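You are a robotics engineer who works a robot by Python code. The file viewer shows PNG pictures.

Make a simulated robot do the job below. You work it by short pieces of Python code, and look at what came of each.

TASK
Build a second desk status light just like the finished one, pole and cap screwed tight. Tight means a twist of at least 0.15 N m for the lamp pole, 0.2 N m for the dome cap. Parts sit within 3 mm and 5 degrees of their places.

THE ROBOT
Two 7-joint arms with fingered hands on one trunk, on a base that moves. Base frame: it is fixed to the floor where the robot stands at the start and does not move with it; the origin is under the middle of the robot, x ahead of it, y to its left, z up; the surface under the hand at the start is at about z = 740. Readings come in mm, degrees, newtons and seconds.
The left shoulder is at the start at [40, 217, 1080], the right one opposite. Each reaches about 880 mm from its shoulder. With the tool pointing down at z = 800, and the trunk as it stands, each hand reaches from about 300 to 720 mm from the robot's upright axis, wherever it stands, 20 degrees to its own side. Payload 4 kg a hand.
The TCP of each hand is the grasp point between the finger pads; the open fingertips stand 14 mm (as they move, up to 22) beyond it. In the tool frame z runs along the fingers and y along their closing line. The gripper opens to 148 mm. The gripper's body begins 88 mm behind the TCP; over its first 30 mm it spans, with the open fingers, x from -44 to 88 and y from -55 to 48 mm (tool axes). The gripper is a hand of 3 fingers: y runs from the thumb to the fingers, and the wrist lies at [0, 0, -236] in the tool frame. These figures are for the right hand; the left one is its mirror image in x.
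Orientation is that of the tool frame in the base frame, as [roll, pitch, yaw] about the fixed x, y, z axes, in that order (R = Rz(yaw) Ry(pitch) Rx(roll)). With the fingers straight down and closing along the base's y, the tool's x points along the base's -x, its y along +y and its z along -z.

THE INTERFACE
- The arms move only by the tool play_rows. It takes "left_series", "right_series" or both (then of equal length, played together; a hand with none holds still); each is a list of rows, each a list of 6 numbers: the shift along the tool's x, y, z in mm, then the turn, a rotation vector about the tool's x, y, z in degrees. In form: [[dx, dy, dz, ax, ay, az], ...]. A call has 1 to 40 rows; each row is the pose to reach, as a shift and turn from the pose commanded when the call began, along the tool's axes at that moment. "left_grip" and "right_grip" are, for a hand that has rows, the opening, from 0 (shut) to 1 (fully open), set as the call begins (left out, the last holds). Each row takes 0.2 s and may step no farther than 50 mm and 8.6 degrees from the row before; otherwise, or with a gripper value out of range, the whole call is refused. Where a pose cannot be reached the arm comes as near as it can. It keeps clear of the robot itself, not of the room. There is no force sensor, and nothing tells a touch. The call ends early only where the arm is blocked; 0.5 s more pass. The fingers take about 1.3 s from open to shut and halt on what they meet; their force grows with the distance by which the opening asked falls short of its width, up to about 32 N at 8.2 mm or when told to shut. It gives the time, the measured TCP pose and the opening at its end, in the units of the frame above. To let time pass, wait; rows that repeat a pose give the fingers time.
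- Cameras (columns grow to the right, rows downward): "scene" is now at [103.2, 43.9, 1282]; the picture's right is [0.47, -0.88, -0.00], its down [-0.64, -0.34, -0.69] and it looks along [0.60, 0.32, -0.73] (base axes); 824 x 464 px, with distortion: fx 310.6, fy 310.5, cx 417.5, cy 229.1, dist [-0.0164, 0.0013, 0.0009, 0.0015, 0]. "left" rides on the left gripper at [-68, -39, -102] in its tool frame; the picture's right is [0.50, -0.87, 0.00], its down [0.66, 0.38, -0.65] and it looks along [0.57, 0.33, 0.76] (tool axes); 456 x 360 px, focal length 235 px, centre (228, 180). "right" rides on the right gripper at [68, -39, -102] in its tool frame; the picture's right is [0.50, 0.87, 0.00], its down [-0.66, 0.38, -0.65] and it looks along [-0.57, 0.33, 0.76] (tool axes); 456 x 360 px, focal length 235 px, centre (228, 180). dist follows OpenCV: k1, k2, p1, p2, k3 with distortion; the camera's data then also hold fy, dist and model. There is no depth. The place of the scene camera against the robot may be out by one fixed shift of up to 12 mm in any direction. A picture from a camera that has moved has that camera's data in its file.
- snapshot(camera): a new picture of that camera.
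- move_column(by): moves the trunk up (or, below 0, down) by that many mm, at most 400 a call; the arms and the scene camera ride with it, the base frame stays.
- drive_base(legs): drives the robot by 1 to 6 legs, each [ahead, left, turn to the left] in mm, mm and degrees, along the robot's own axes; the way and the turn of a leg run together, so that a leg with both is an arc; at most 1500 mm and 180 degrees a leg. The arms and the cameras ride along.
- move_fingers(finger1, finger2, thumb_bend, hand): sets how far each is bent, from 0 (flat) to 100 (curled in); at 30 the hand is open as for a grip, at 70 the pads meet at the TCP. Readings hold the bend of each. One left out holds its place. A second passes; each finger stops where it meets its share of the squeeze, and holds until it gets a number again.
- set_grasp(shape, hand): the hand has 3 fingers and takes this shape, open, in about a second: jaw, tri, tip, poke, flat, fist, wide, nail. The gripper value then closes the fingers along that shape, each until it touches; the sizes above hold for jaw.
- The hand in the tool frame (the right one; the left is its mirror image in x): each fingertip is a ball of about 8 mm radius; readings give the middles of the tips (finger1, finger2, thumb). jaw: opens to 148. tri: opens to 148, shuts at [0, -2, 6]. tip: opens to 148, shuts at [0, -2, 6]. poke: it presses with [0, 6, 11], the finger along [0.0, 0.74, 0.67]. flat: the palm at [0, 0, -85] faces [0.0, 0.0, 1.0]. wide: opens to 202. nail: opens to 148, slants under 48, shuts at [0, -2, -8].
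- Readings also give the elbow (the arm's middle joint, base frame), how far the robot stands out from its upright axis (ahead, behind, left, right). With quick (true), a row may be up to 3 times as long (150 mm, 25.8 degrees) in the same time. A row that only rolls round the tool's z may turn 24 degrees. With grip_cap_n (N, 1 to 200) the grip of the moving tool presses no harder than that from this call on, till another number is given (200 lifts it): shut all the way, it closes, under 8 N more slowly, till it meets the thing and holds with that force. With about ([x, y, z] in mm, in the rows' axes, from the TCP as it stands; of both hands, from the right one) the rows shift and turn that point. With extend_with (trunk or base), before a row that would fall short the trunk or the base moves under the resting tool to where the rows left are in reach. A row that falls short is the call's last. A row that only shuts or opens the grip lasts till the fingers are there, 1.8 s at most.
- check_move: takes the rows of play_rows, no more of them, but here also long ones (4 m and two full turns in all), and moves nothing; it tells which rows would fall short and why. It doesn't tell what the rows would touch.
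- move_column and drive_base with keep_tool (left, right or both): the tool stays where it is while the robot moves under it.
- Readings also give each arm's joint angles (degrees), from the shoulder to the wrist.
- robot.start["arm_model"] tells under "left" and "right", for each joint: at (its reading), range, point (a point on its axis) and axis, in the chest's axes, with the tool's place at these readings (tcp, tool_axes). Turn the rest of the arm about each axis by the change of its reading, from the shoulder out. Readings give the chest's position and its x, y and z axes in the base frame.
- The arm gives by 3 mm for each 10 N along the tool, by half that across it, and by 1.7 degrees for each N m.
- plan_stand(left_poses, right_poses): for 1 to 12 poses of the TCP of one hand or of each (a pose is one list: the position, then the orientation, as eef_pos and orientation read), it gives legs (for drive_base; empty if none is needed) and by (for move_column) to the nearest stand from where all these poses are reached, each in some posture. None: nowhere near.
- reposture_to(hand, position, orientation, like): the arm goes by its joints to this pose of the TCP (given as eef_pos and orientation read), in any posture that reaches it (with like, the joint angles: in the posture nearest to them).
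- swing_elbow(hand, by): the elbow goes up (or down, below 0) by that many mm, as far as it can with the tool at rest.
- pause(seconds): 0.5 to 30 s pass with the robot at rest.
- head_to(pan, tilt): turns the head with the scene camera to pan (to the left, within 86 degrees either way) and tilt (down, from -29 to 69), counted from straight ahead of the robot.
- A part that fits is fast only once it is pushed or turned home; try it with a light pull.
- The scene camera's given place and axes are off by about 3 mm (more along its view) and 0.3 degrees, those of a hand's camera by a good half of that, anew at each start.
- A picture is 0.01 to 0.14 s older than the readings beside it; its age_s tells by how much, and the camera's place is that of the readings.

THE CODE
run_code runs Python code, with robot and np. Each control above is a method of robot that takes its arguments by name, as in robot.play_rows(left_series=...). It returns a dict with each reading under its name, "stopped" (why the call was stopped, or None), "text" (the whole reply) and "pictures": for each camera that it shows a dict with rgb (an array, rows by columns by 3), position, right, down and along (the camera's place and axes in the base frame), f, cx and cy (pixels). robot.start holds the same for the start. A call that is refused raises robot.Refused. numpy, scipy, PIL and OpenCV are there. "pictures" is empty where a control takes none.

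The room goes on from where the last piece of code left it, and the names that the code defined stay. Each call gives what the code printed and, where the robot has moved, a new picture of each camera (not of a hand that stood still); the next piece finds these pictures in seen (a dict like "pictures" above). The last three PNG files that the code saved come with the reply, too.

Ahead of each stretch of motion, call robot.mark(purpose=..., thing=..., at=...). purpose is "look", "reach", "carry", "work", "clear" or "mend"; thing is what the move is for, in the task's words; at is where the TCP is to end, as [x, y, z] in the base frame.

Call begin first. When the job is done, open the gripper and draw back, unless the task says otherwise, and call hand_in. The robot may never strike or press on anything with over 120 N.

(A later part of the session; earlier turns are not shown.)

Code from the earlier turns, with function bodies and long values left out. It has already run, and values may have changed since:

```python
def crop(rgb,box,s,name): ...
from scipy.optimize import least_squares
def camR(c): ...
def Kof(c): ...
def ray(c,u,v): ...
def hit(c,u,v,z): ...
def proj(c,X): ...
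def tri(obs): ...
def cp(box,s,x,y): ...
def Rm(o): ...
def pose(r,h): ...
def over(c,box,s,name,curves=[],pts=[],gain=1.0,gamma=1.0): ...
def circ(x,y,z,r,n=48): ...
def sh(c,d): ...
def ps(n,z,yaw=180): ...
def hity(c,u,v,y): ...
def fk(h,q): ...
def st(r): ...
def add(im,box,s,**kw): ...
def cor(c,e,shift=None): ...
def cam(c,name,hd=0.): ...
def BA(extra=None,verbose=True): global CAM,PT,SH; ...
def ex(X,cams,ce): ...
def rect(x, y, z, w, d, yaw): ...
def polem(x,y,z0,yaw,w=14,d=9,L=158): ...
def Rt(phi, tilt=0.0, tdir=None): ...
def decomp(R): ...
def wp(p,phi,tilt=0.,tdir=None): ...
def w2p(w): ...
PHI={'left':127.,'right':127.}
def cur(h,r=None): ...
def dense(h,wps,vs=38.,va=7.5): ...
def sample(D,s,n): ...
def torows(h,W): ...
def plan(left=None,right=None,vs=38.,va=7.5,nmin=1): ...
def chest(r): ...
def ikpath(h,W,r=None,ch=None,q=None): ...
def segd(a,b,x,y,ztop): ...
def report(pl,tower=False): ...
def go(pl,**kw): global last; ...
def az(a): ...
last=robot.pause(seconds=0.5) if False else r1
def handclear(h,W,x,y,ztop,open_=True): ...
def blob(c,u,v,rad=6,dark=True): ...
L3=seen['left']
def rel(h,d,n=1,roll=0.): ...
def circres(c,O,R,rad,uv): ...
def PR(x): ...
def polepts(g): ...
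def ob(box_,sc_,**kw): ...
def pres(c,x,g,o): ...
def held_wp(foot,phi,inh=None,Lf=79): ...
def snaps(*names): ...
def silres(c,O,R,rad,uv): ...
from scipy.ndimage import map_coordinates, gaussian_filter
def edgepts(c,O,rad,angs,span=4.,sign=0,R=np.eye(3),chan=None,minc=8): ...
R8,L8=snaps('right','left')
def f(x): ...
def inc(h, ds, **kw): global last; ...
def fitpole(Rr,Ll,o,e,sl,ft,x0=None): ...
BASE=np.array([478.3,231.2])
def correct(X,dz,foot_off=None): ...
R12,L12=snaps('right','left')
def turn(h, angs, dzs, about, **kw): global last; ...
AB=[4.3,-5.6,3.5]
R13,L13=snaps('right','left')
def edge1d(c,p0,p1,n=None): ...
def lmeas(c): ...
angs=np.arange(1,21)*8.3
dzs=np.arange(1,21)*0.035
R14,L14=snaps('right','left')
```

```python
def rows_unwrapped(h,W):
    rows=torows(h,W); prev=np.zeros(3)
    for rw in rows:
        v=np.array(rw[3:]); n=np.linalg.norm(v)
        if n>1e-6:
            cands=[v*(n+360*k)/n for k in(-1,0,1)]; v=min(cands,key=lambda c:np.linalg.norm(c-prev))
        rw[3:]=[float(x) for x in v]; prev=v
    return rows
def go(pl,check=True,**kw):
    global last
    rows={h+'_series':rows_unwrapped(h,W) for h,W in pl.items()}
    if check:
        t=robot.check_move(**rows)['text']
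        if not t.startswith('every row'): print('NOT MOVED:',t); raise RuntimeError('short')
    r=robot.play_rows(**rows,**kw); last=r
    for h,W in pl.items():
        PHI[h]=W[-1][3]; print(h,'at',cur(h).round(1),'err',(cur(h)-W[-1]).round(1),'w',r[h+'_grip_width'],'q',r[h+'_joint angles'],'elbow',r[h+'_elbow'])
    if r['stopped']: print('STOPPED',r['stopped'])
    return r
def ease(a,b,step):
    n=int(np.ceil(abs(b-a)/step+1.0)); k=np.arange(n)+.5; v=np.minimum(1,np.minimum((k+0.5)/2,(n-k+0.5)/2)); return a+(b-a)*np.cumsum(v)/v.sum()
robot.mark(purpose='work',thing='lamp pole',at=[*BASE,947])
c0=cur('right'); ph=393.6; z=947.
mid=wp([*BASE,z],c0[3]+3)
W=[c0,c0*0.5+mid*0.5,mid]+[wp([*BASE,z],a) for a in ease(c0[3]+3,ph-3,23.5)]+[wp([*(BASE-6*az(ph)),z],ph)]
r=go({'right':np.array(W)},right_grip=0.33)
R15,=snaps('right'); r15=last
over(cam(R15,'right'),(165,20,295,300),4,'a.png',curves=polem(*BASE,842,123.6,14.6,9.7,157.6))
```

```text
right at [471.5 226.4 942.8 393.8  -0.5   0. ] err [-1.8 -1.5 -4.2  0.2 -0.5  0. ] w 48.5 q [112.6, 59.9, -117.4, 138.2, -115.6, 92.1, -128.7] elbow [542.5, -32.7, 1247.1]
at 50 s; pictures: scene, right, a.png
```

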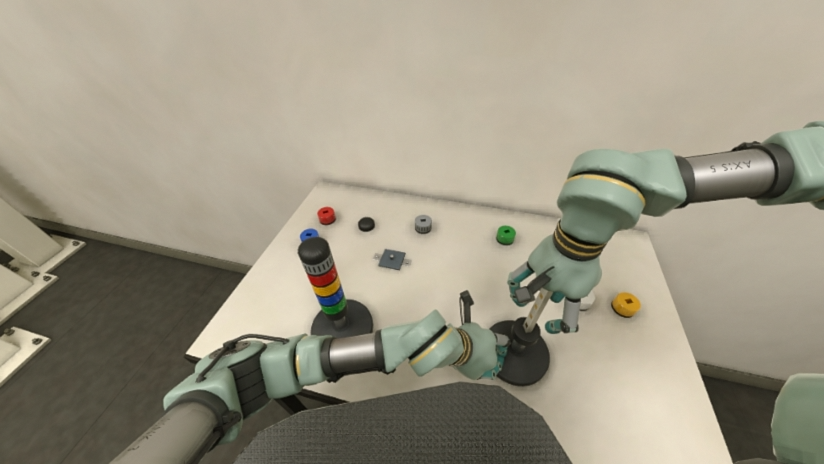

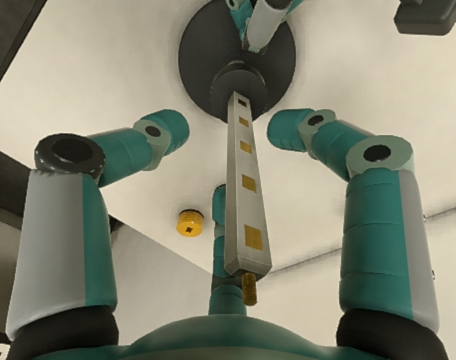

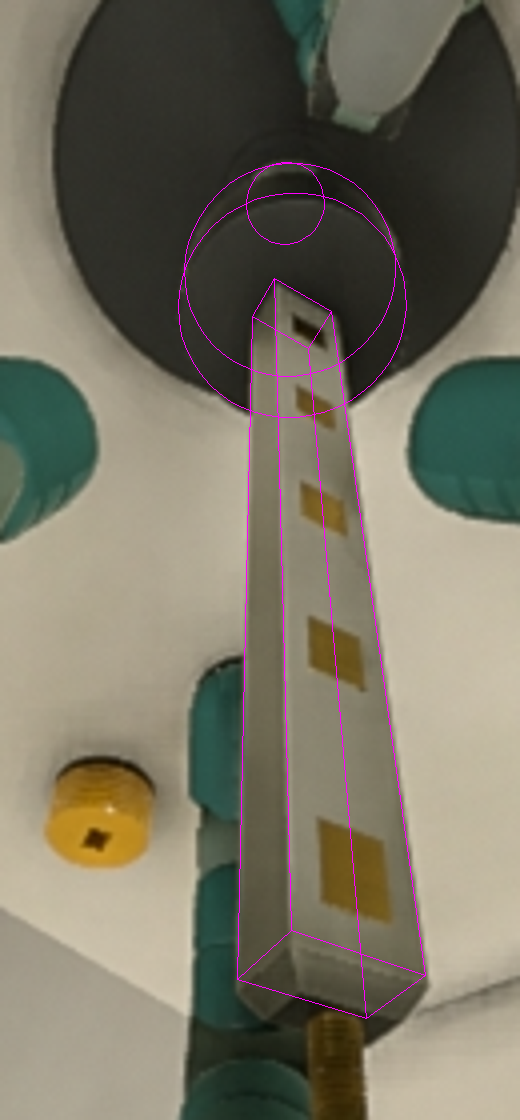

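```python
def roll(h,total,about,dz=0.,step=22.,**kw):
    global last
    a=ease(0,total,step); rows=[[0,0,float(dz*x/total),0,0,float(x)] for x in a]
    r=robot.play_rows(**{h+'_series':rows},about=[float(x) for x in about],**kw); last=r; PHI[h]-=total
    p,R_=pose(r,h); print(h,'at',cur(h).round(1),'pivot',(p+R_@np.array(about)).round(1),'w',r[h+'_grip_width'],'q',r[h+'_joint angles'],r[h+'_fingertips'],r['stopped'] or '')
    return r
t=wp([*(BASE-6*az(393.6)),943],393.6)
r=go({'right':np.array([t]*4)},right_grip=0,grip_cap_n=15); print(r['right_fingertips'])
try:
    roll('right',295,[0,6,0])
except robot.Refused as e:
    print('refused',e)
R16,L16=snaps('right','left'); r16=last
print({k:float(v) for k,v in lmeas(L16).items()})
over(cam(L16,'left'),(245,60,385,160),8,'c.png',gamma=0.7,curves=[circ(*BASE,764,12.7)])
```

```text
right at [471.9 227.6 943.8 393.6   0.1  -0.2] err [-1.4 -0.3  0.8  0.   0.1 -0.2] w 14.3 q [112.4, 60.3, -117.3, 138.1, -115.8, 91.7, -128.8] elbow [541.1, -33.9, 1244.2]
[[15.5, 9.3, 6.2], [-12.5, 7.3, 5.1], [0.1, -14.4, 6.5]]
refused row 2 steps farther than a row can; nothing moved
{'rimR': 325.5, 'rimL': 154.51, 'foot': 263.49, 'collar': 338.55, 'up': 82.24, 'dn': 132.5}
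at 52 s; pictures: scene, right, c.png
```

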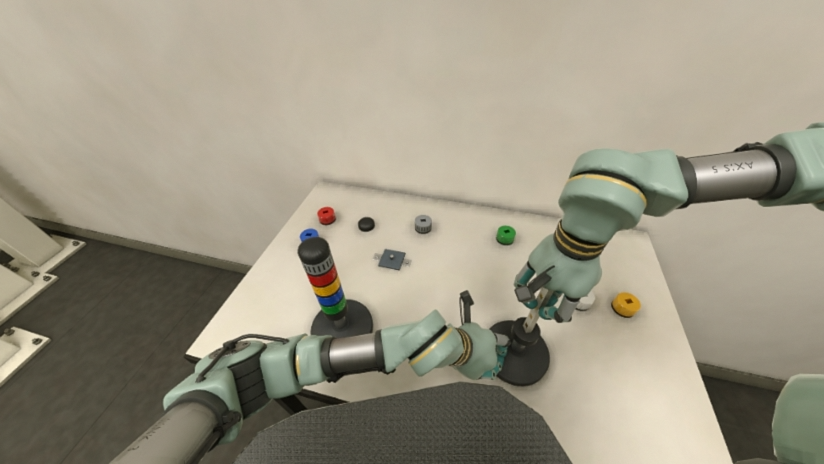

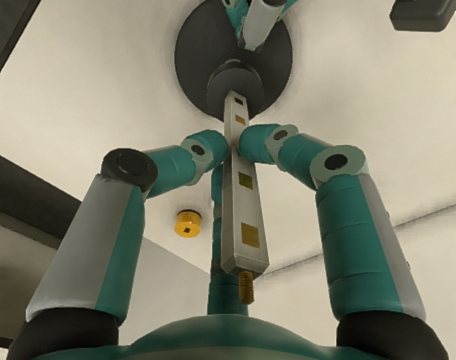

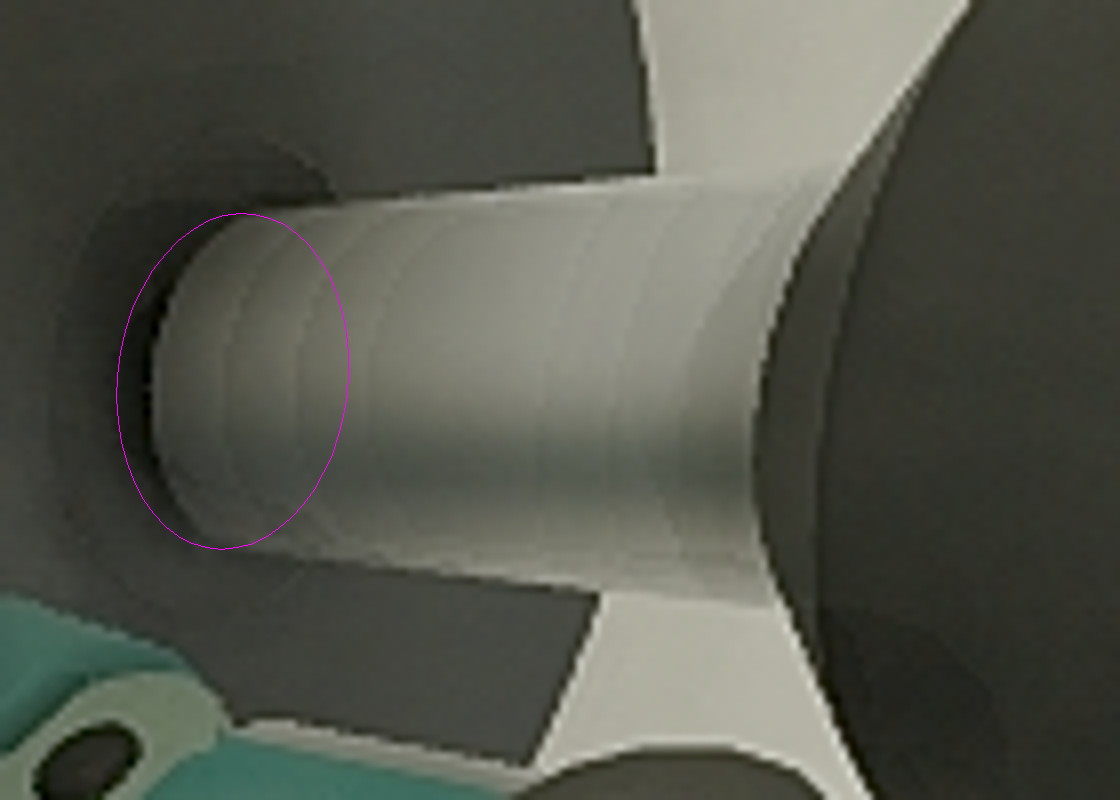

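```python
a=np.arange(1,35)*8.5
turn('right',a,a/360*1.5,[0.5,7,0])
R16,L16=snaps('right','left'); r16=last
print({k:float(v) for k,v in lmeas(L16).items()})
over(cam(L16,'left'),(245,60,385,160),8,'c.png',gamma=0.7,curves=[circ(*BASE,764,12.7)])
```

```text
right at [480.7 224.8 941.8 104.3   0.2   0.1] pivot [478.5 231.5 941.8] w 5.0 q [82.6, 63.5, -80.2, 136.5, -128.5, 115.8, 146.9] [[11.7, 6.3, 4.1], [-9.5, 4.3, 5.2], [-0.2, -4.5, 5.2]] 
{'rimR': 325.51, 'rimL': 154.5, 'foot': 261.68, 'collar': 335.68, 'up': 82.06, 'dn': 132.5}
at 59 s; pictures: scene, right, c.png
```

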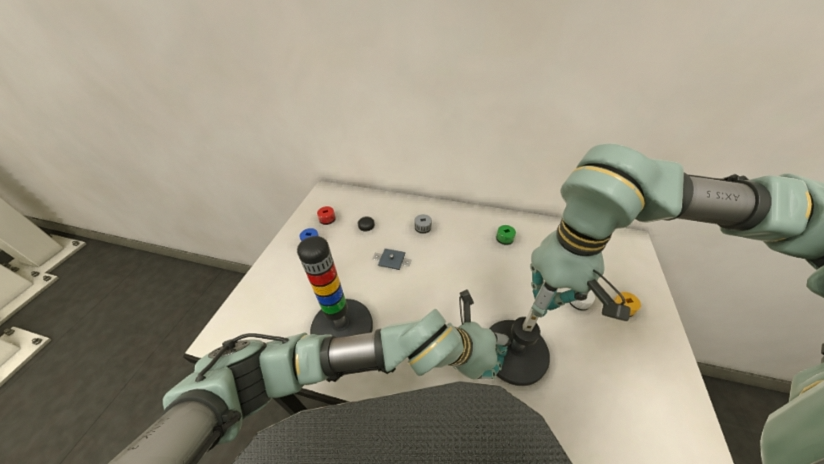

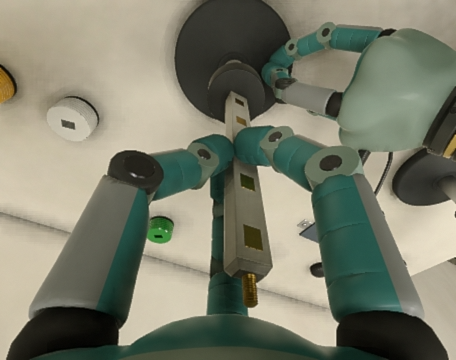

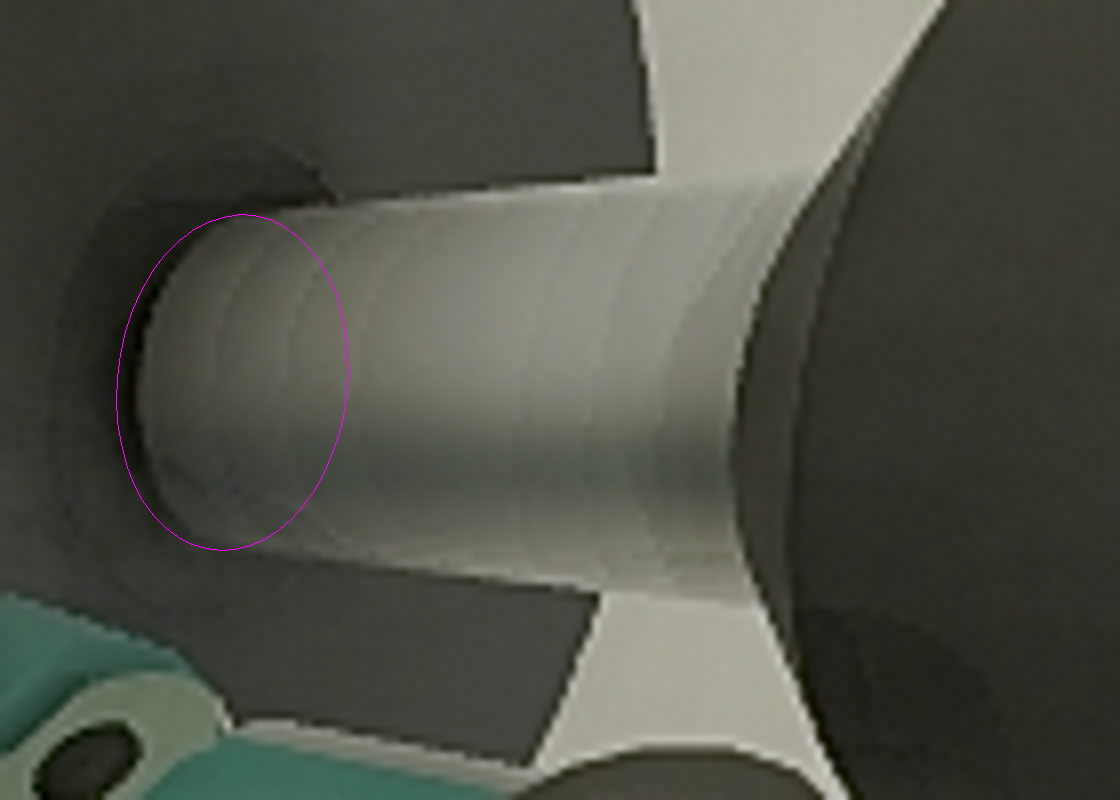

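```python
def rewind(ph,off,z,grip=0.33):
    c0=cur('right'); mid=wp([*BASE,z],c0[3]+3)
    R_=Rt(ph); t=wp(np.r_[BASE,z]-R_@np.r_[off,0],ph)
    W=[c0,c0*0.5+mid*0.5,mid]+[wp([*BASE,z],a) for a in ease(c0[3]+3,ph-3,23.5)]+[t]
    go({'right':np.array(W)},right_grip=grip); return t
off=np.array([-5.6,-3.3])
t=rewind(404.5,off,942)
R17,=snaps('right')
over(cam(R17,'right'),(165,20,295,300),4,'a.png',curves=polem(*BASE,840.6,104.5+90,14.6,9.7,157.6))
r=go({'right':np.array([t]*4)},right_grip=0,grip_cap_n=20); print(r['right_fingertips'])
a=np.arange(1,19)*8.5
turn('right',a,a/360*1.5,[*off,0])
R18,L18=snaps('right','left'); r18=last
print({k:float(v) for k,v in lmeas(L18).items()})
over(cam(L18,'left'),(245,60,385,160),8,'c.png',gamma=0.7,curves=[circ(*BASE,764,12.7)])
```

```text
right at [477.5 238.9 942.1 404.5   0.2   0.1] err [ 0.8  1.4  0.1 -0.   0.2  0.1] w 47.5 q [112.7, 58.1, -118.8, 136.2, -114.8, 89.2, -138.9] elbow [546.1, -21.5, 1249.1]
right at [475.5 237.7 941.3 404.5  -0.2  -0.1] err [-1.2  0.2 -0.7 -0.  -0.2 -0.1] w 9.7 q [112.8, 57.9, -118.9, 136.3, -115.0, 89.6, -138.8] elbow [545.8, -23.2, 1251.5]
[[11.1, 5.7, 5.9], [-12.3, 6.8, 7.0], [-0.1, -13.8, 6.2]]
right at [484.1 225.5 939.4 251.3   0.2   0. ] pivot [479.9 230.4 939.4] w 5.4 q [100.1, 63.3, -102.2, 136.2, -121.0, 101.6, 6.5] [[4.4, 2.0, 4.2], [-9.3, 5.7, 5.9], [0.1, -11.8, 5.6]] 
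{'rimR': 325.54, 'rimL': 154.51, 'foot': 261.48, 'collar': 334.57, 'up': 82.48, 'dn': 132.55}
at 70 s; pictures: scene, right, a.png, c.png
```

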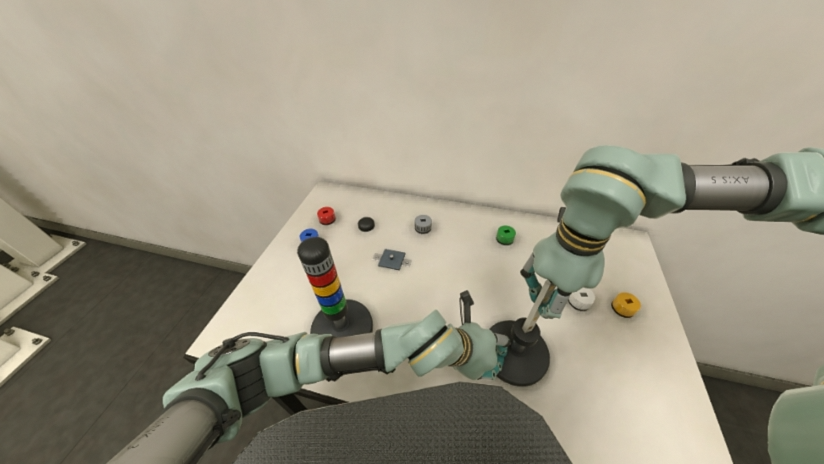

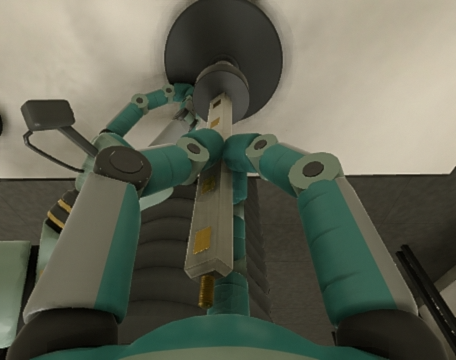

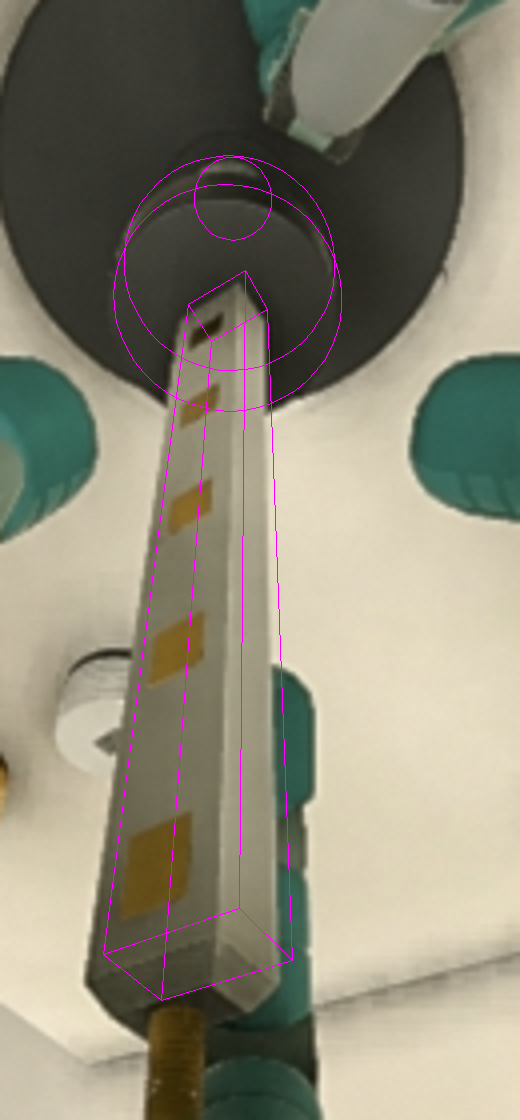

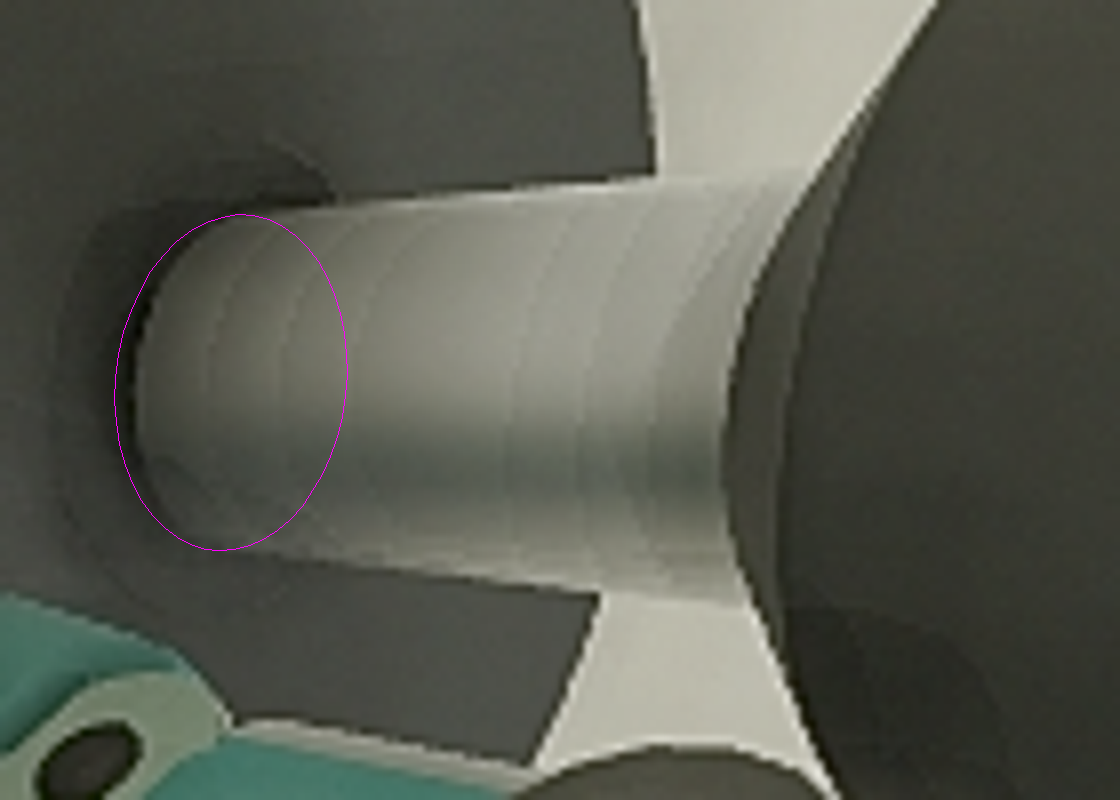

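```python
a=np.arange(1,19)*8.5
turn('right',a,a/360*1.5,[*off,0])
R19,L19=snaps('right','left'); r19=last
print({k:float(v) for k,v in lmeas(L19).items()})
over(cam(L19,'left'),(245,60,385,160),8,'c.png',gamma=0.7,curves=[circ(*BASE,764,12.7)])
over(R18,(170,200,260,320),6,'a.png',gamma=0.7);over(R19,(170,200,260,320),6,'b.png',gamma=0.7)
```

```text
right at [470.9 234.2 940.1  98.2  -0.    0.3] pivot [476.9 231.7 940.1] w 5.5 q [83.1, 61.4, -80.7, 137.6, -128.5, 115.9, 156.0] [[4.2, 2.5, 5.7], [-10.0, 6.4, 5.9], [0.3, -9.5, 4.6]] 
{'rimR': 325.59, 'rimL': 154.58, 'foot': 260.61, 'collar': 333.6, 'up': 81.68, 'dn': 132.5}
at 74 s; pictures: scene, right, c.png, a.png, b.png
```

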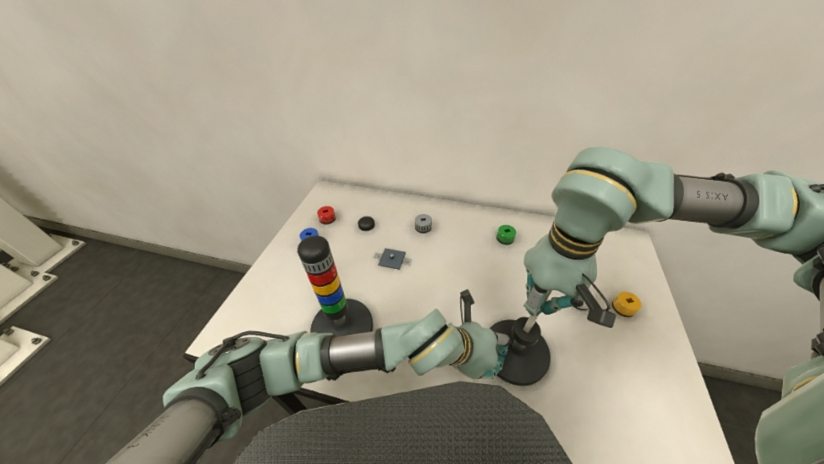

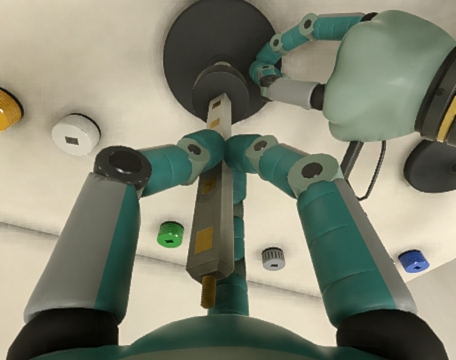

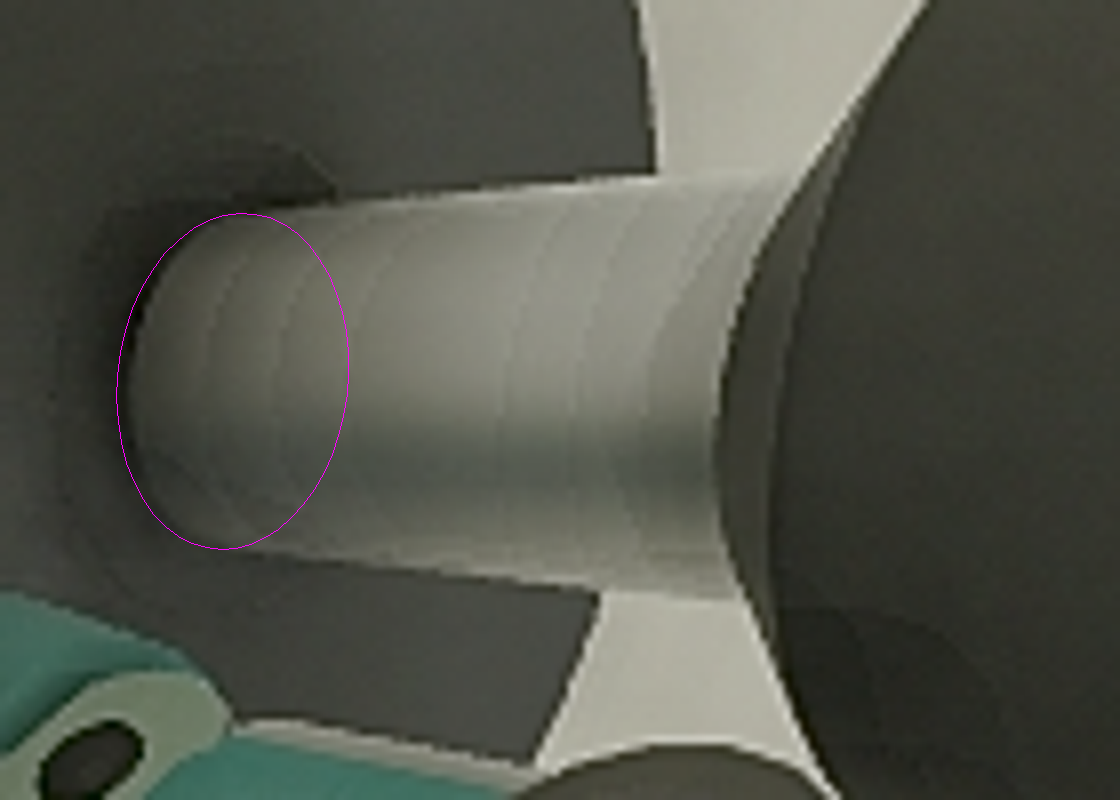

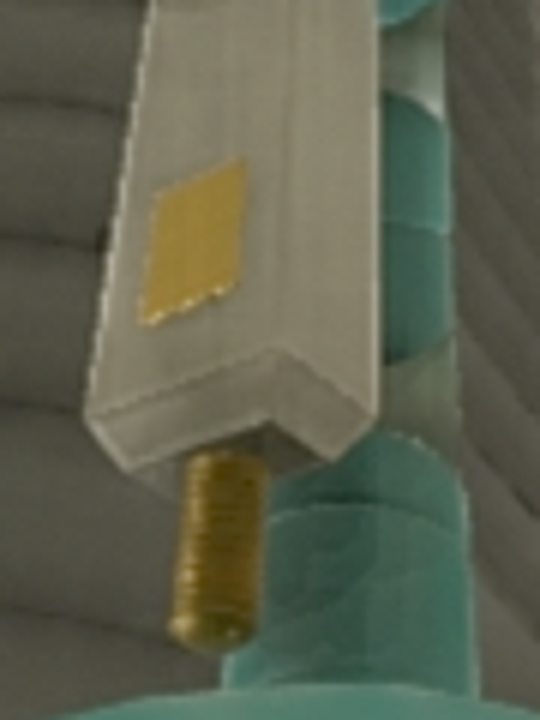

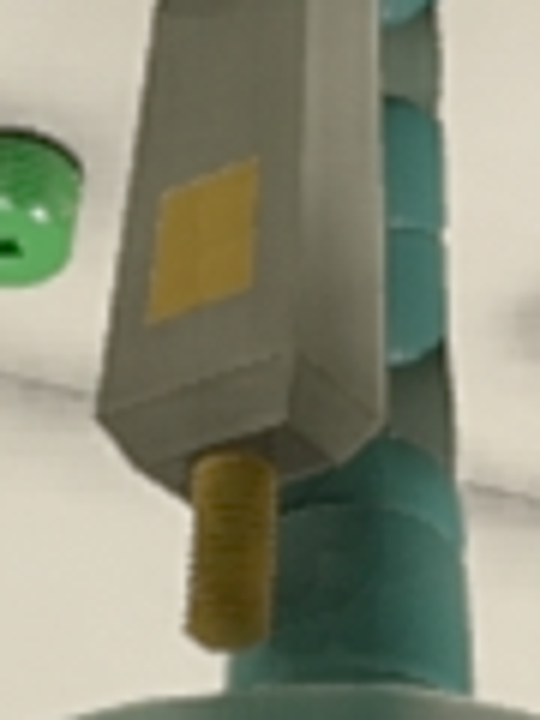

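```python
def spinefit(c,pts,yaw0,z0=997.):
    def f(x):
        Q=proj(c,rect(x[0],x[1],x[2],14.6,9.7,x[3])[:4]); return np.concatenate([Q[np.argmin(np.linalg.norm(Q-p,axis=1))]-p for p in pts]+[[(x[2]-z0)*0.3]])
    s=least_squares(f,np.r_[BASE,z0,yaw0]); return s.x,s.fun.round(1)
for c,r_,pts in((R18,r18,[(85,412),(280,345),(380,412)]),(R19,r19,[(97,415),(303,345),(385,418)])):
    ph=decomp(pose(r_,'right')[1])[0]; x,fn=spinefit(cam(c,'right'),[cp((170,200),6,*p) for p in pts],ph-30); print(x,(x[3]-ph),fn)
```

```text
[ 479.59  230.62  999.77 -134.3 ] -25.59744095806785 [ 0.3  0.4  0.3 -0.6 -0.6  0.2  0.8]
[478.92 231.2  999.    69.23] -28.973441175937836 [ 0.2 -0.3 -0.3  0.1  0.1  0.2  0.6]
at 74 s; pictures: none, as the robot has not moved
```

```python
off=np.array([5.8,-3.6])
t=rewind(399,off,941)
r=go({'right':np.array([t]*4)},right_grip=0,grip_cap_n=200); print(r['right_fingertips'])
R20,=snaps('right'); r20=last
a=np.arange(1,19)*8.5
turn('right',a,a/360*1.5,[*off,0])
R21,L21=snaps('right','left'); r21=last
print({k:float(v) for k,v in lmeas(L21).items()})
over(cam(L21,'left'),(245,60,385,160),8,'c.png',gamma=0.7,curves=[circ(*BASE,764,12.7)])
over(R20,(185,190,275,310),6,'a.png',gamma=0.7);over(R21,(185,190,275,310),6,'b.png',gamma=0.7)
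```

```text
right at [486.7 228.3 941.4 399.4   0.3  -0.3] err [ 2.  -0.7  0.4  0.4  0.3 -0.3] w 48.3 q [113.8, 60.3, -119.9, 135.7, -115.2, 90.1, -136.8] elbow [542.2, -36.0, 1250.3]
right at [484.  228.8 942.3 398.9  -0.7   0.1] err [-0.7 -0.2  1.3 -0.1 -0.7  0.1] w 12.4 q [113.7, 59.6, -119.8, 135.5, -114.9, 90.5, -136.1] elbow [543.0, -33.6, 1248.2]
[[14.5, 7.9, 6.0], [-11.8, 6.9, 6.4], [-0.3, -14.1, 5.9]]
right at [471.8 231.3 938.6 246.    1.1   0. ] pivot [478.6 232.2 938.6] w 6.0 q [99.2, 62.5, -101.8, 138.5, -121.4, 100.3, 15.6] [[10.8, 6.2, 5.2], [-3.5, 3.3, 4.4], [-0.4, -8.5, 4.7]] 
{'rimR': 325.55, 'rimL': 154.58, 'foot': 260.49, 'collar': 332.56, 'up': 81.67, 'dn': 132.49}
at 85 s; pictures: scene, right, c.png, a.png, b.png
```

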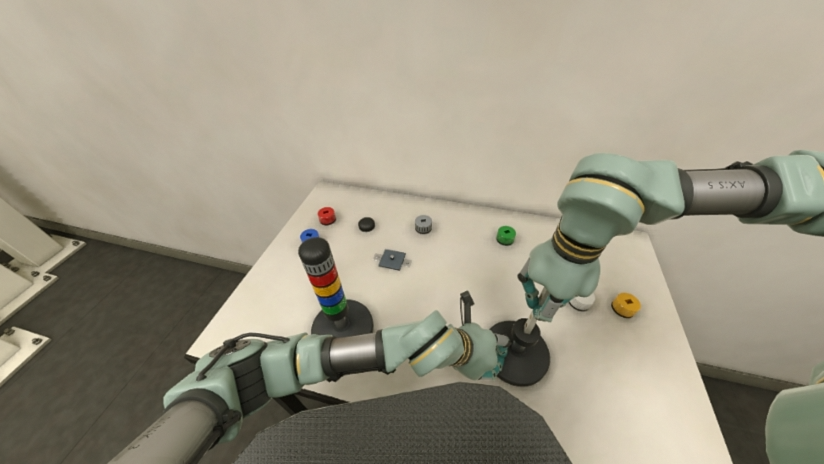

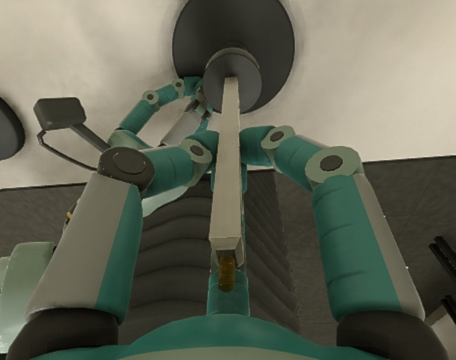

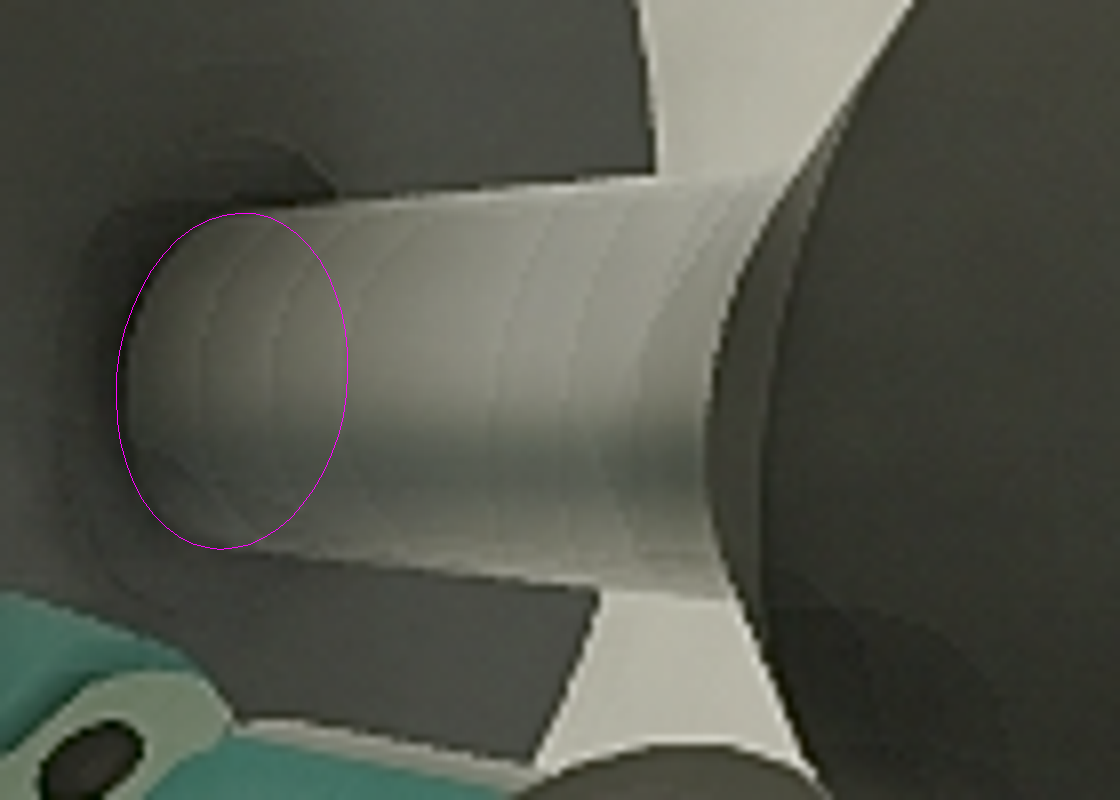

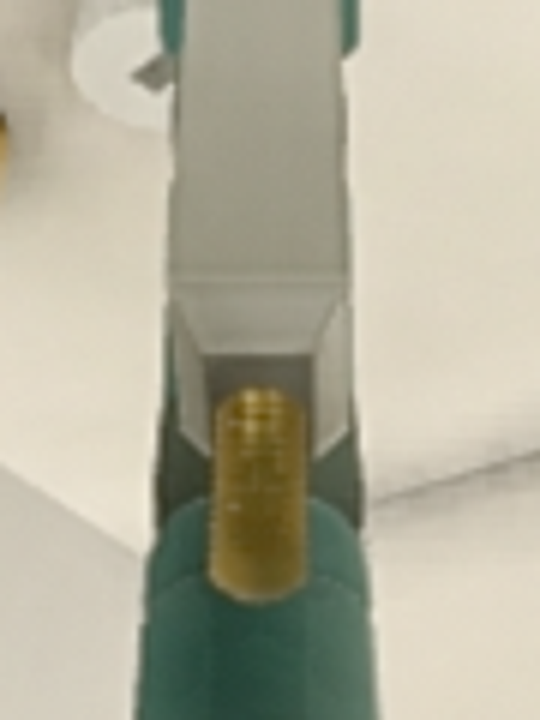

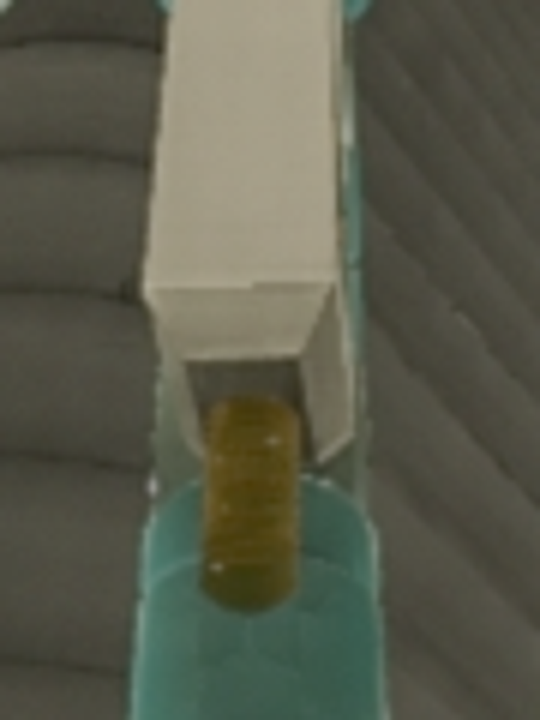

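```python
a=np.arange(1,9)*7.5
turn('right',a,a/360*1.0,[*off,0])
R22,L22=snaps('right','left'); r22=last
print({k:float(v) for k,v in lmeas(L22).items()})
over(cam(L22,'left'),(245,60,385,160),8,'c.png',gamma=0.7,curves=[circ(*BASE,764,12.7)])
over(R22,(185,190,275,310),6,'b.png',gamma=0.7)
```

```text
right at [474.8 238.8 938.8 185.8   0.8  -0.8] pivot [479.  233.4 938.8] w 5.9 q [92.4, 61.4, -93.7, 137.8, -125.5, 106.2, 73.9] [[10.8, 6.2, 5.2], [-4.4, 2.2, 4.9], [-0.4, -8.5, 4.7]] 
{'rimR': 325.62, 'rimL': 154.59, 'foot': 260.05, 'collar': 332.49, 'up': 82.22, 'dn': 132.5}
at 87 s; pictures: scene, right, c.png, b.png
```

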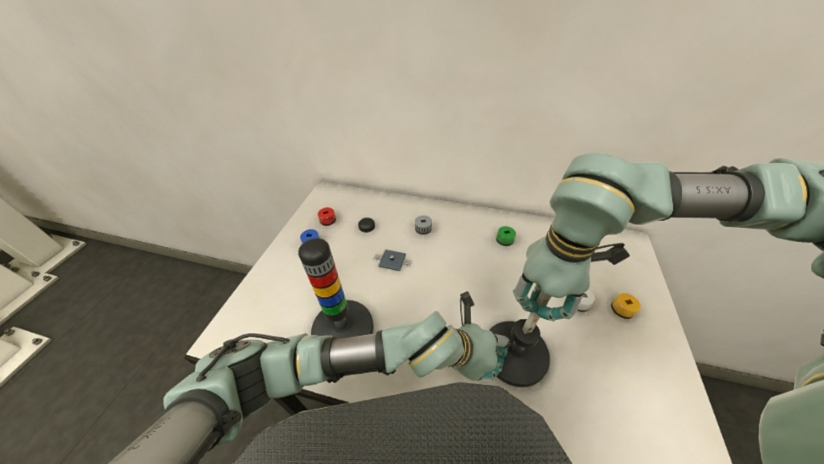

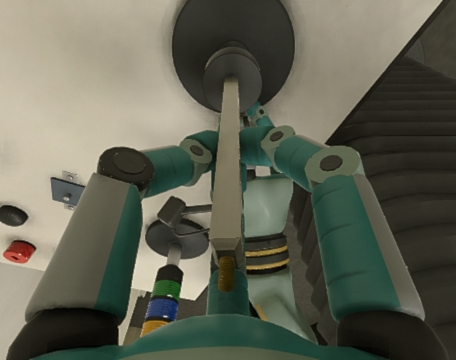

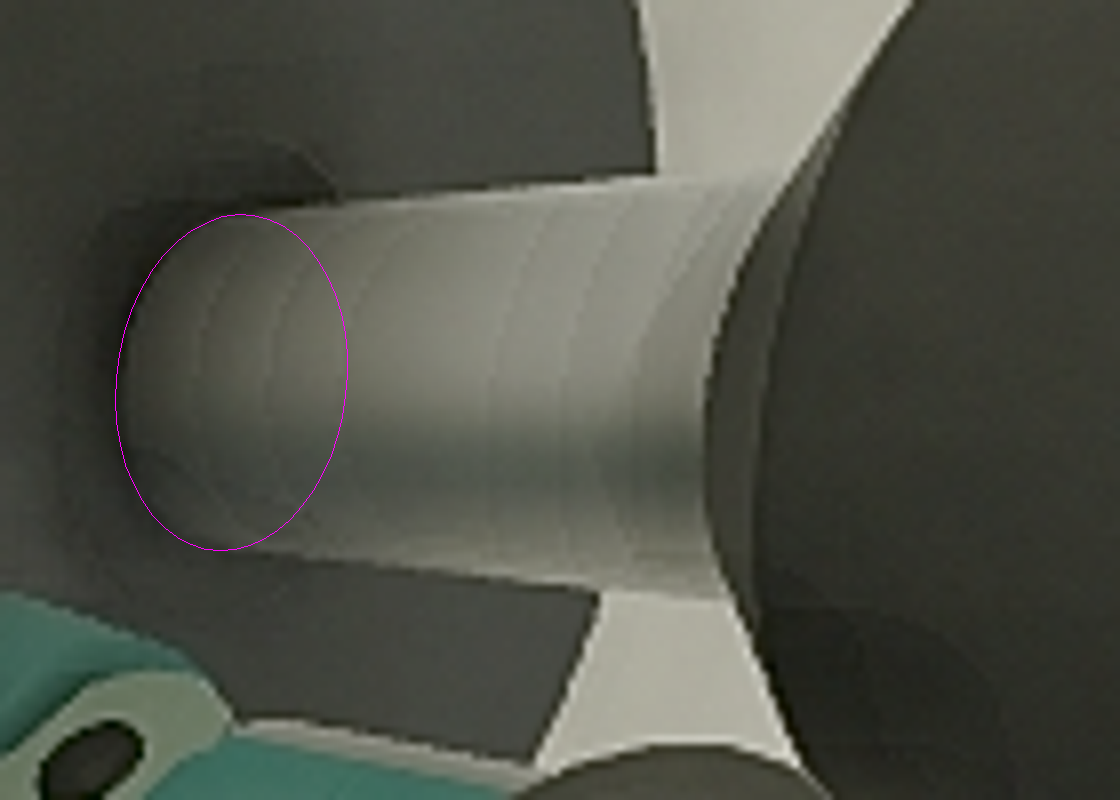

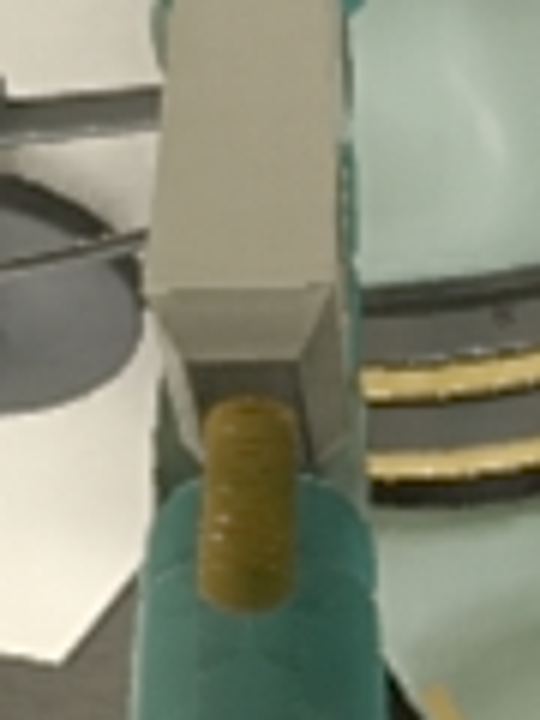

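```python
a=np.arange(1,12)*8.2
turn('right',a,a/360*1.0,[*off,0])
R23,L23=snaps('right','left'); r23=last
print({k:float(v) for k,v in lmeas(L23).items()}, last['left_eef_pos'], last['left_fingertips'])
over(cam(L23,'left'),(245,60,385,160),8,'c.png',gamma=0.7,curves=[circ(*BASE,764,12.7)])
over(R23,(185,190,275,310),6,'b.png',gamma=0.7)
```

```text
right at [485.9 235.4 938.   95.4  -1.   -0.7] pivot [480.5 231.3 938. ] w 6.1 q [81.8, 60.7, -80.4, 135.3, -131.4, 118.0, 156.0] [[10.8, 6.2, 5.2], [-4.4, 2.2, 4.9], [-0.4, -8.5, 4.7]] 
{'rimR': 326.17, 'rimL': 155.42, 'foot': 259.58, 'collar': 331.49, 'up': 82.5, 'dn': 132.58} [441.8, 266.8, 773.1] [[-4.9, 2.3, 5.6], [5.1, 2.0, 4.7], [-0.4, -6.3, 5.6]]
at 90 s; pictures: scene, right, c.png, b.png
```

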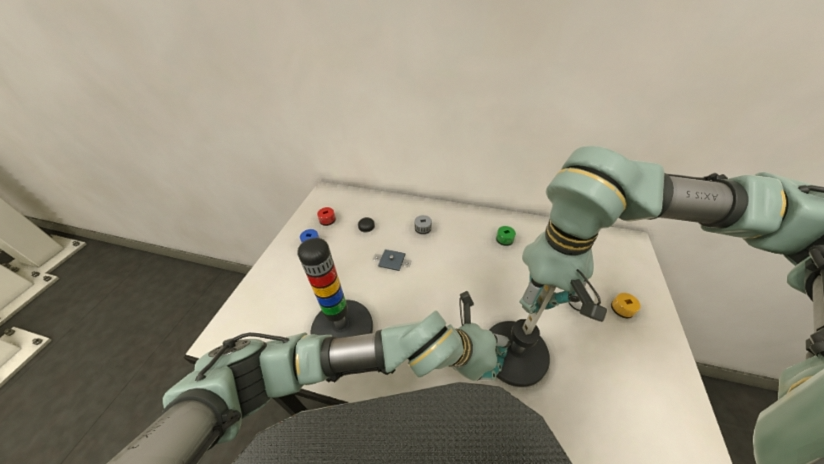

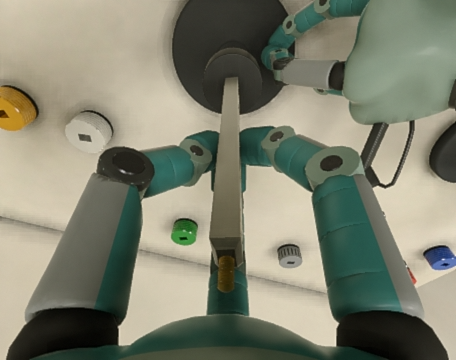

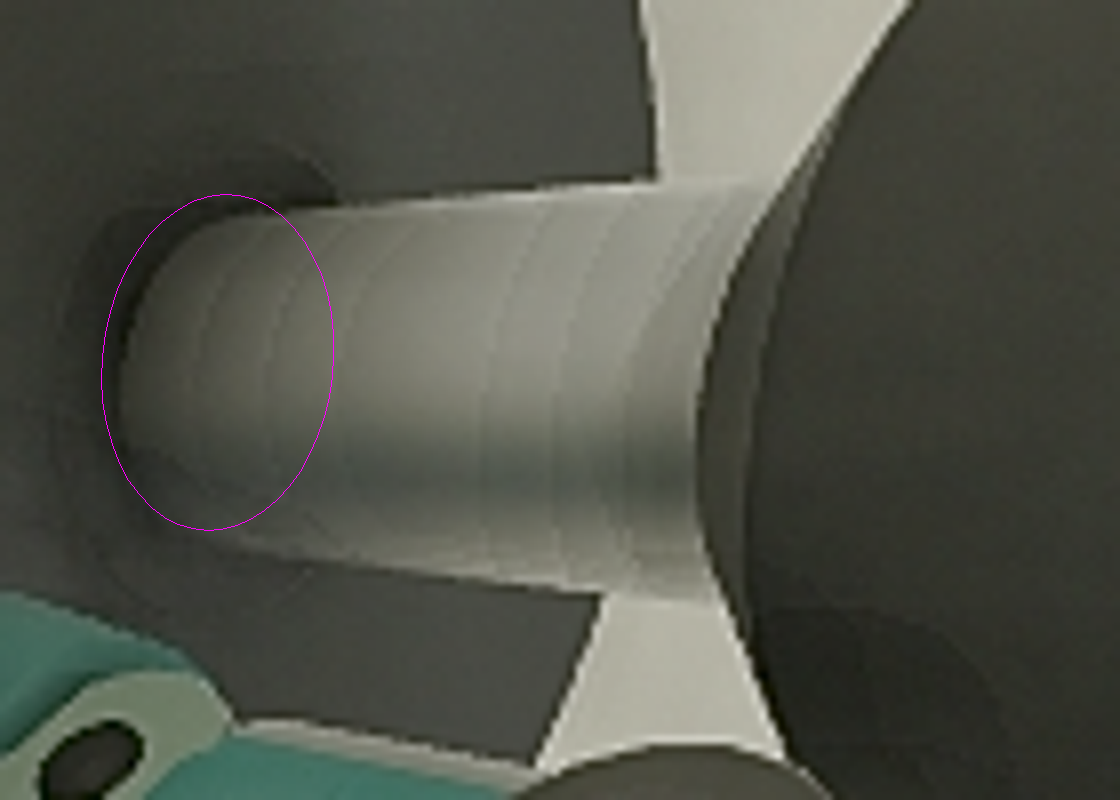

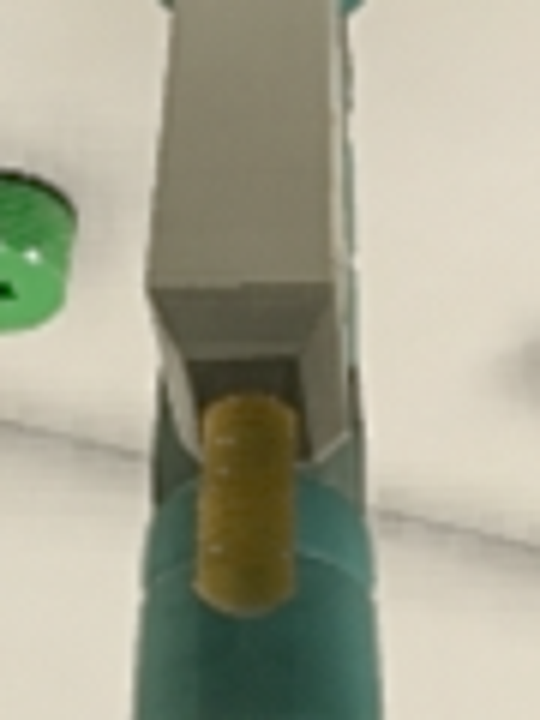

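```python
off=np.array([0.5,6.8])
t=rewind(400,off,941)
r=go({'right':np.array([t]*4)},right_grip=0,grip_cap_n=200); print(r['right_fingertips'])
R24,=snaps('right'); r24=last
a=np.arange(1,13)*8.3
turn('right',a,a/360*1.0,[*off,0])
R25,L25=snaps('right','left'); r25=last
print({k:float(v) for k,v in lmeas(L25).items()}, last['left_eef_pos'])
over(cam(L25,'left'),(245,60,385,160),8,'c.png',gamma=0.7)
over(R24,(200,200,290,320),6,'a.png',gamma=0.7);over(R25,(200,200,290,320),6,'b.png',gamma=0.7)
```

```text
right at [471.1 227.  941.7 400.3  -0.1  -0.1] err [-2.3  0.6  0.7  0.3 -0.1 -0.1] w 49.0 q [114.8, 59.7, -119.9, 138.4, -114.8, 90.1, -134.6] elbow [540.1, -34.7, 1248.1]
right at [474.9 226.4 942.9 400.3  -0.2  -0.2] err [ 1.5 -0.   1.9  0.3 -0.2 -0.2] w 15.1 q [114.8, 59.8, -120.1, 138.0, -114.8, 90.3, -135.1] elbow [537.8, -32.3, 1252.1]
[[15.2, 9.2, 5.2], [-14.8, 8.9, 6.5], [0.0, -13.9, 5.7]]
right at [471.9 237.1 942.3 300.4   0.    0.7] pivot [475.8 231.5 942.2] w 0.0 q [103.9, 60.2, -106.9, 136.7, -118.1, 97.9, -38.0] [[6.0, -2.6, 4.8], [-5.6, 0.2, 4.5], [0.0, -5.0, 4.7]] 
{'rimR': 326.19, 'rimL': 154.46, 'foot': 259.56, 'collar': 331.51, 'up': 78.87, 'dn': 129.52} [442.2, 266.7, 772.9]
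at 100 s; pictures: scene, right, c.png, a.png, b.png
```

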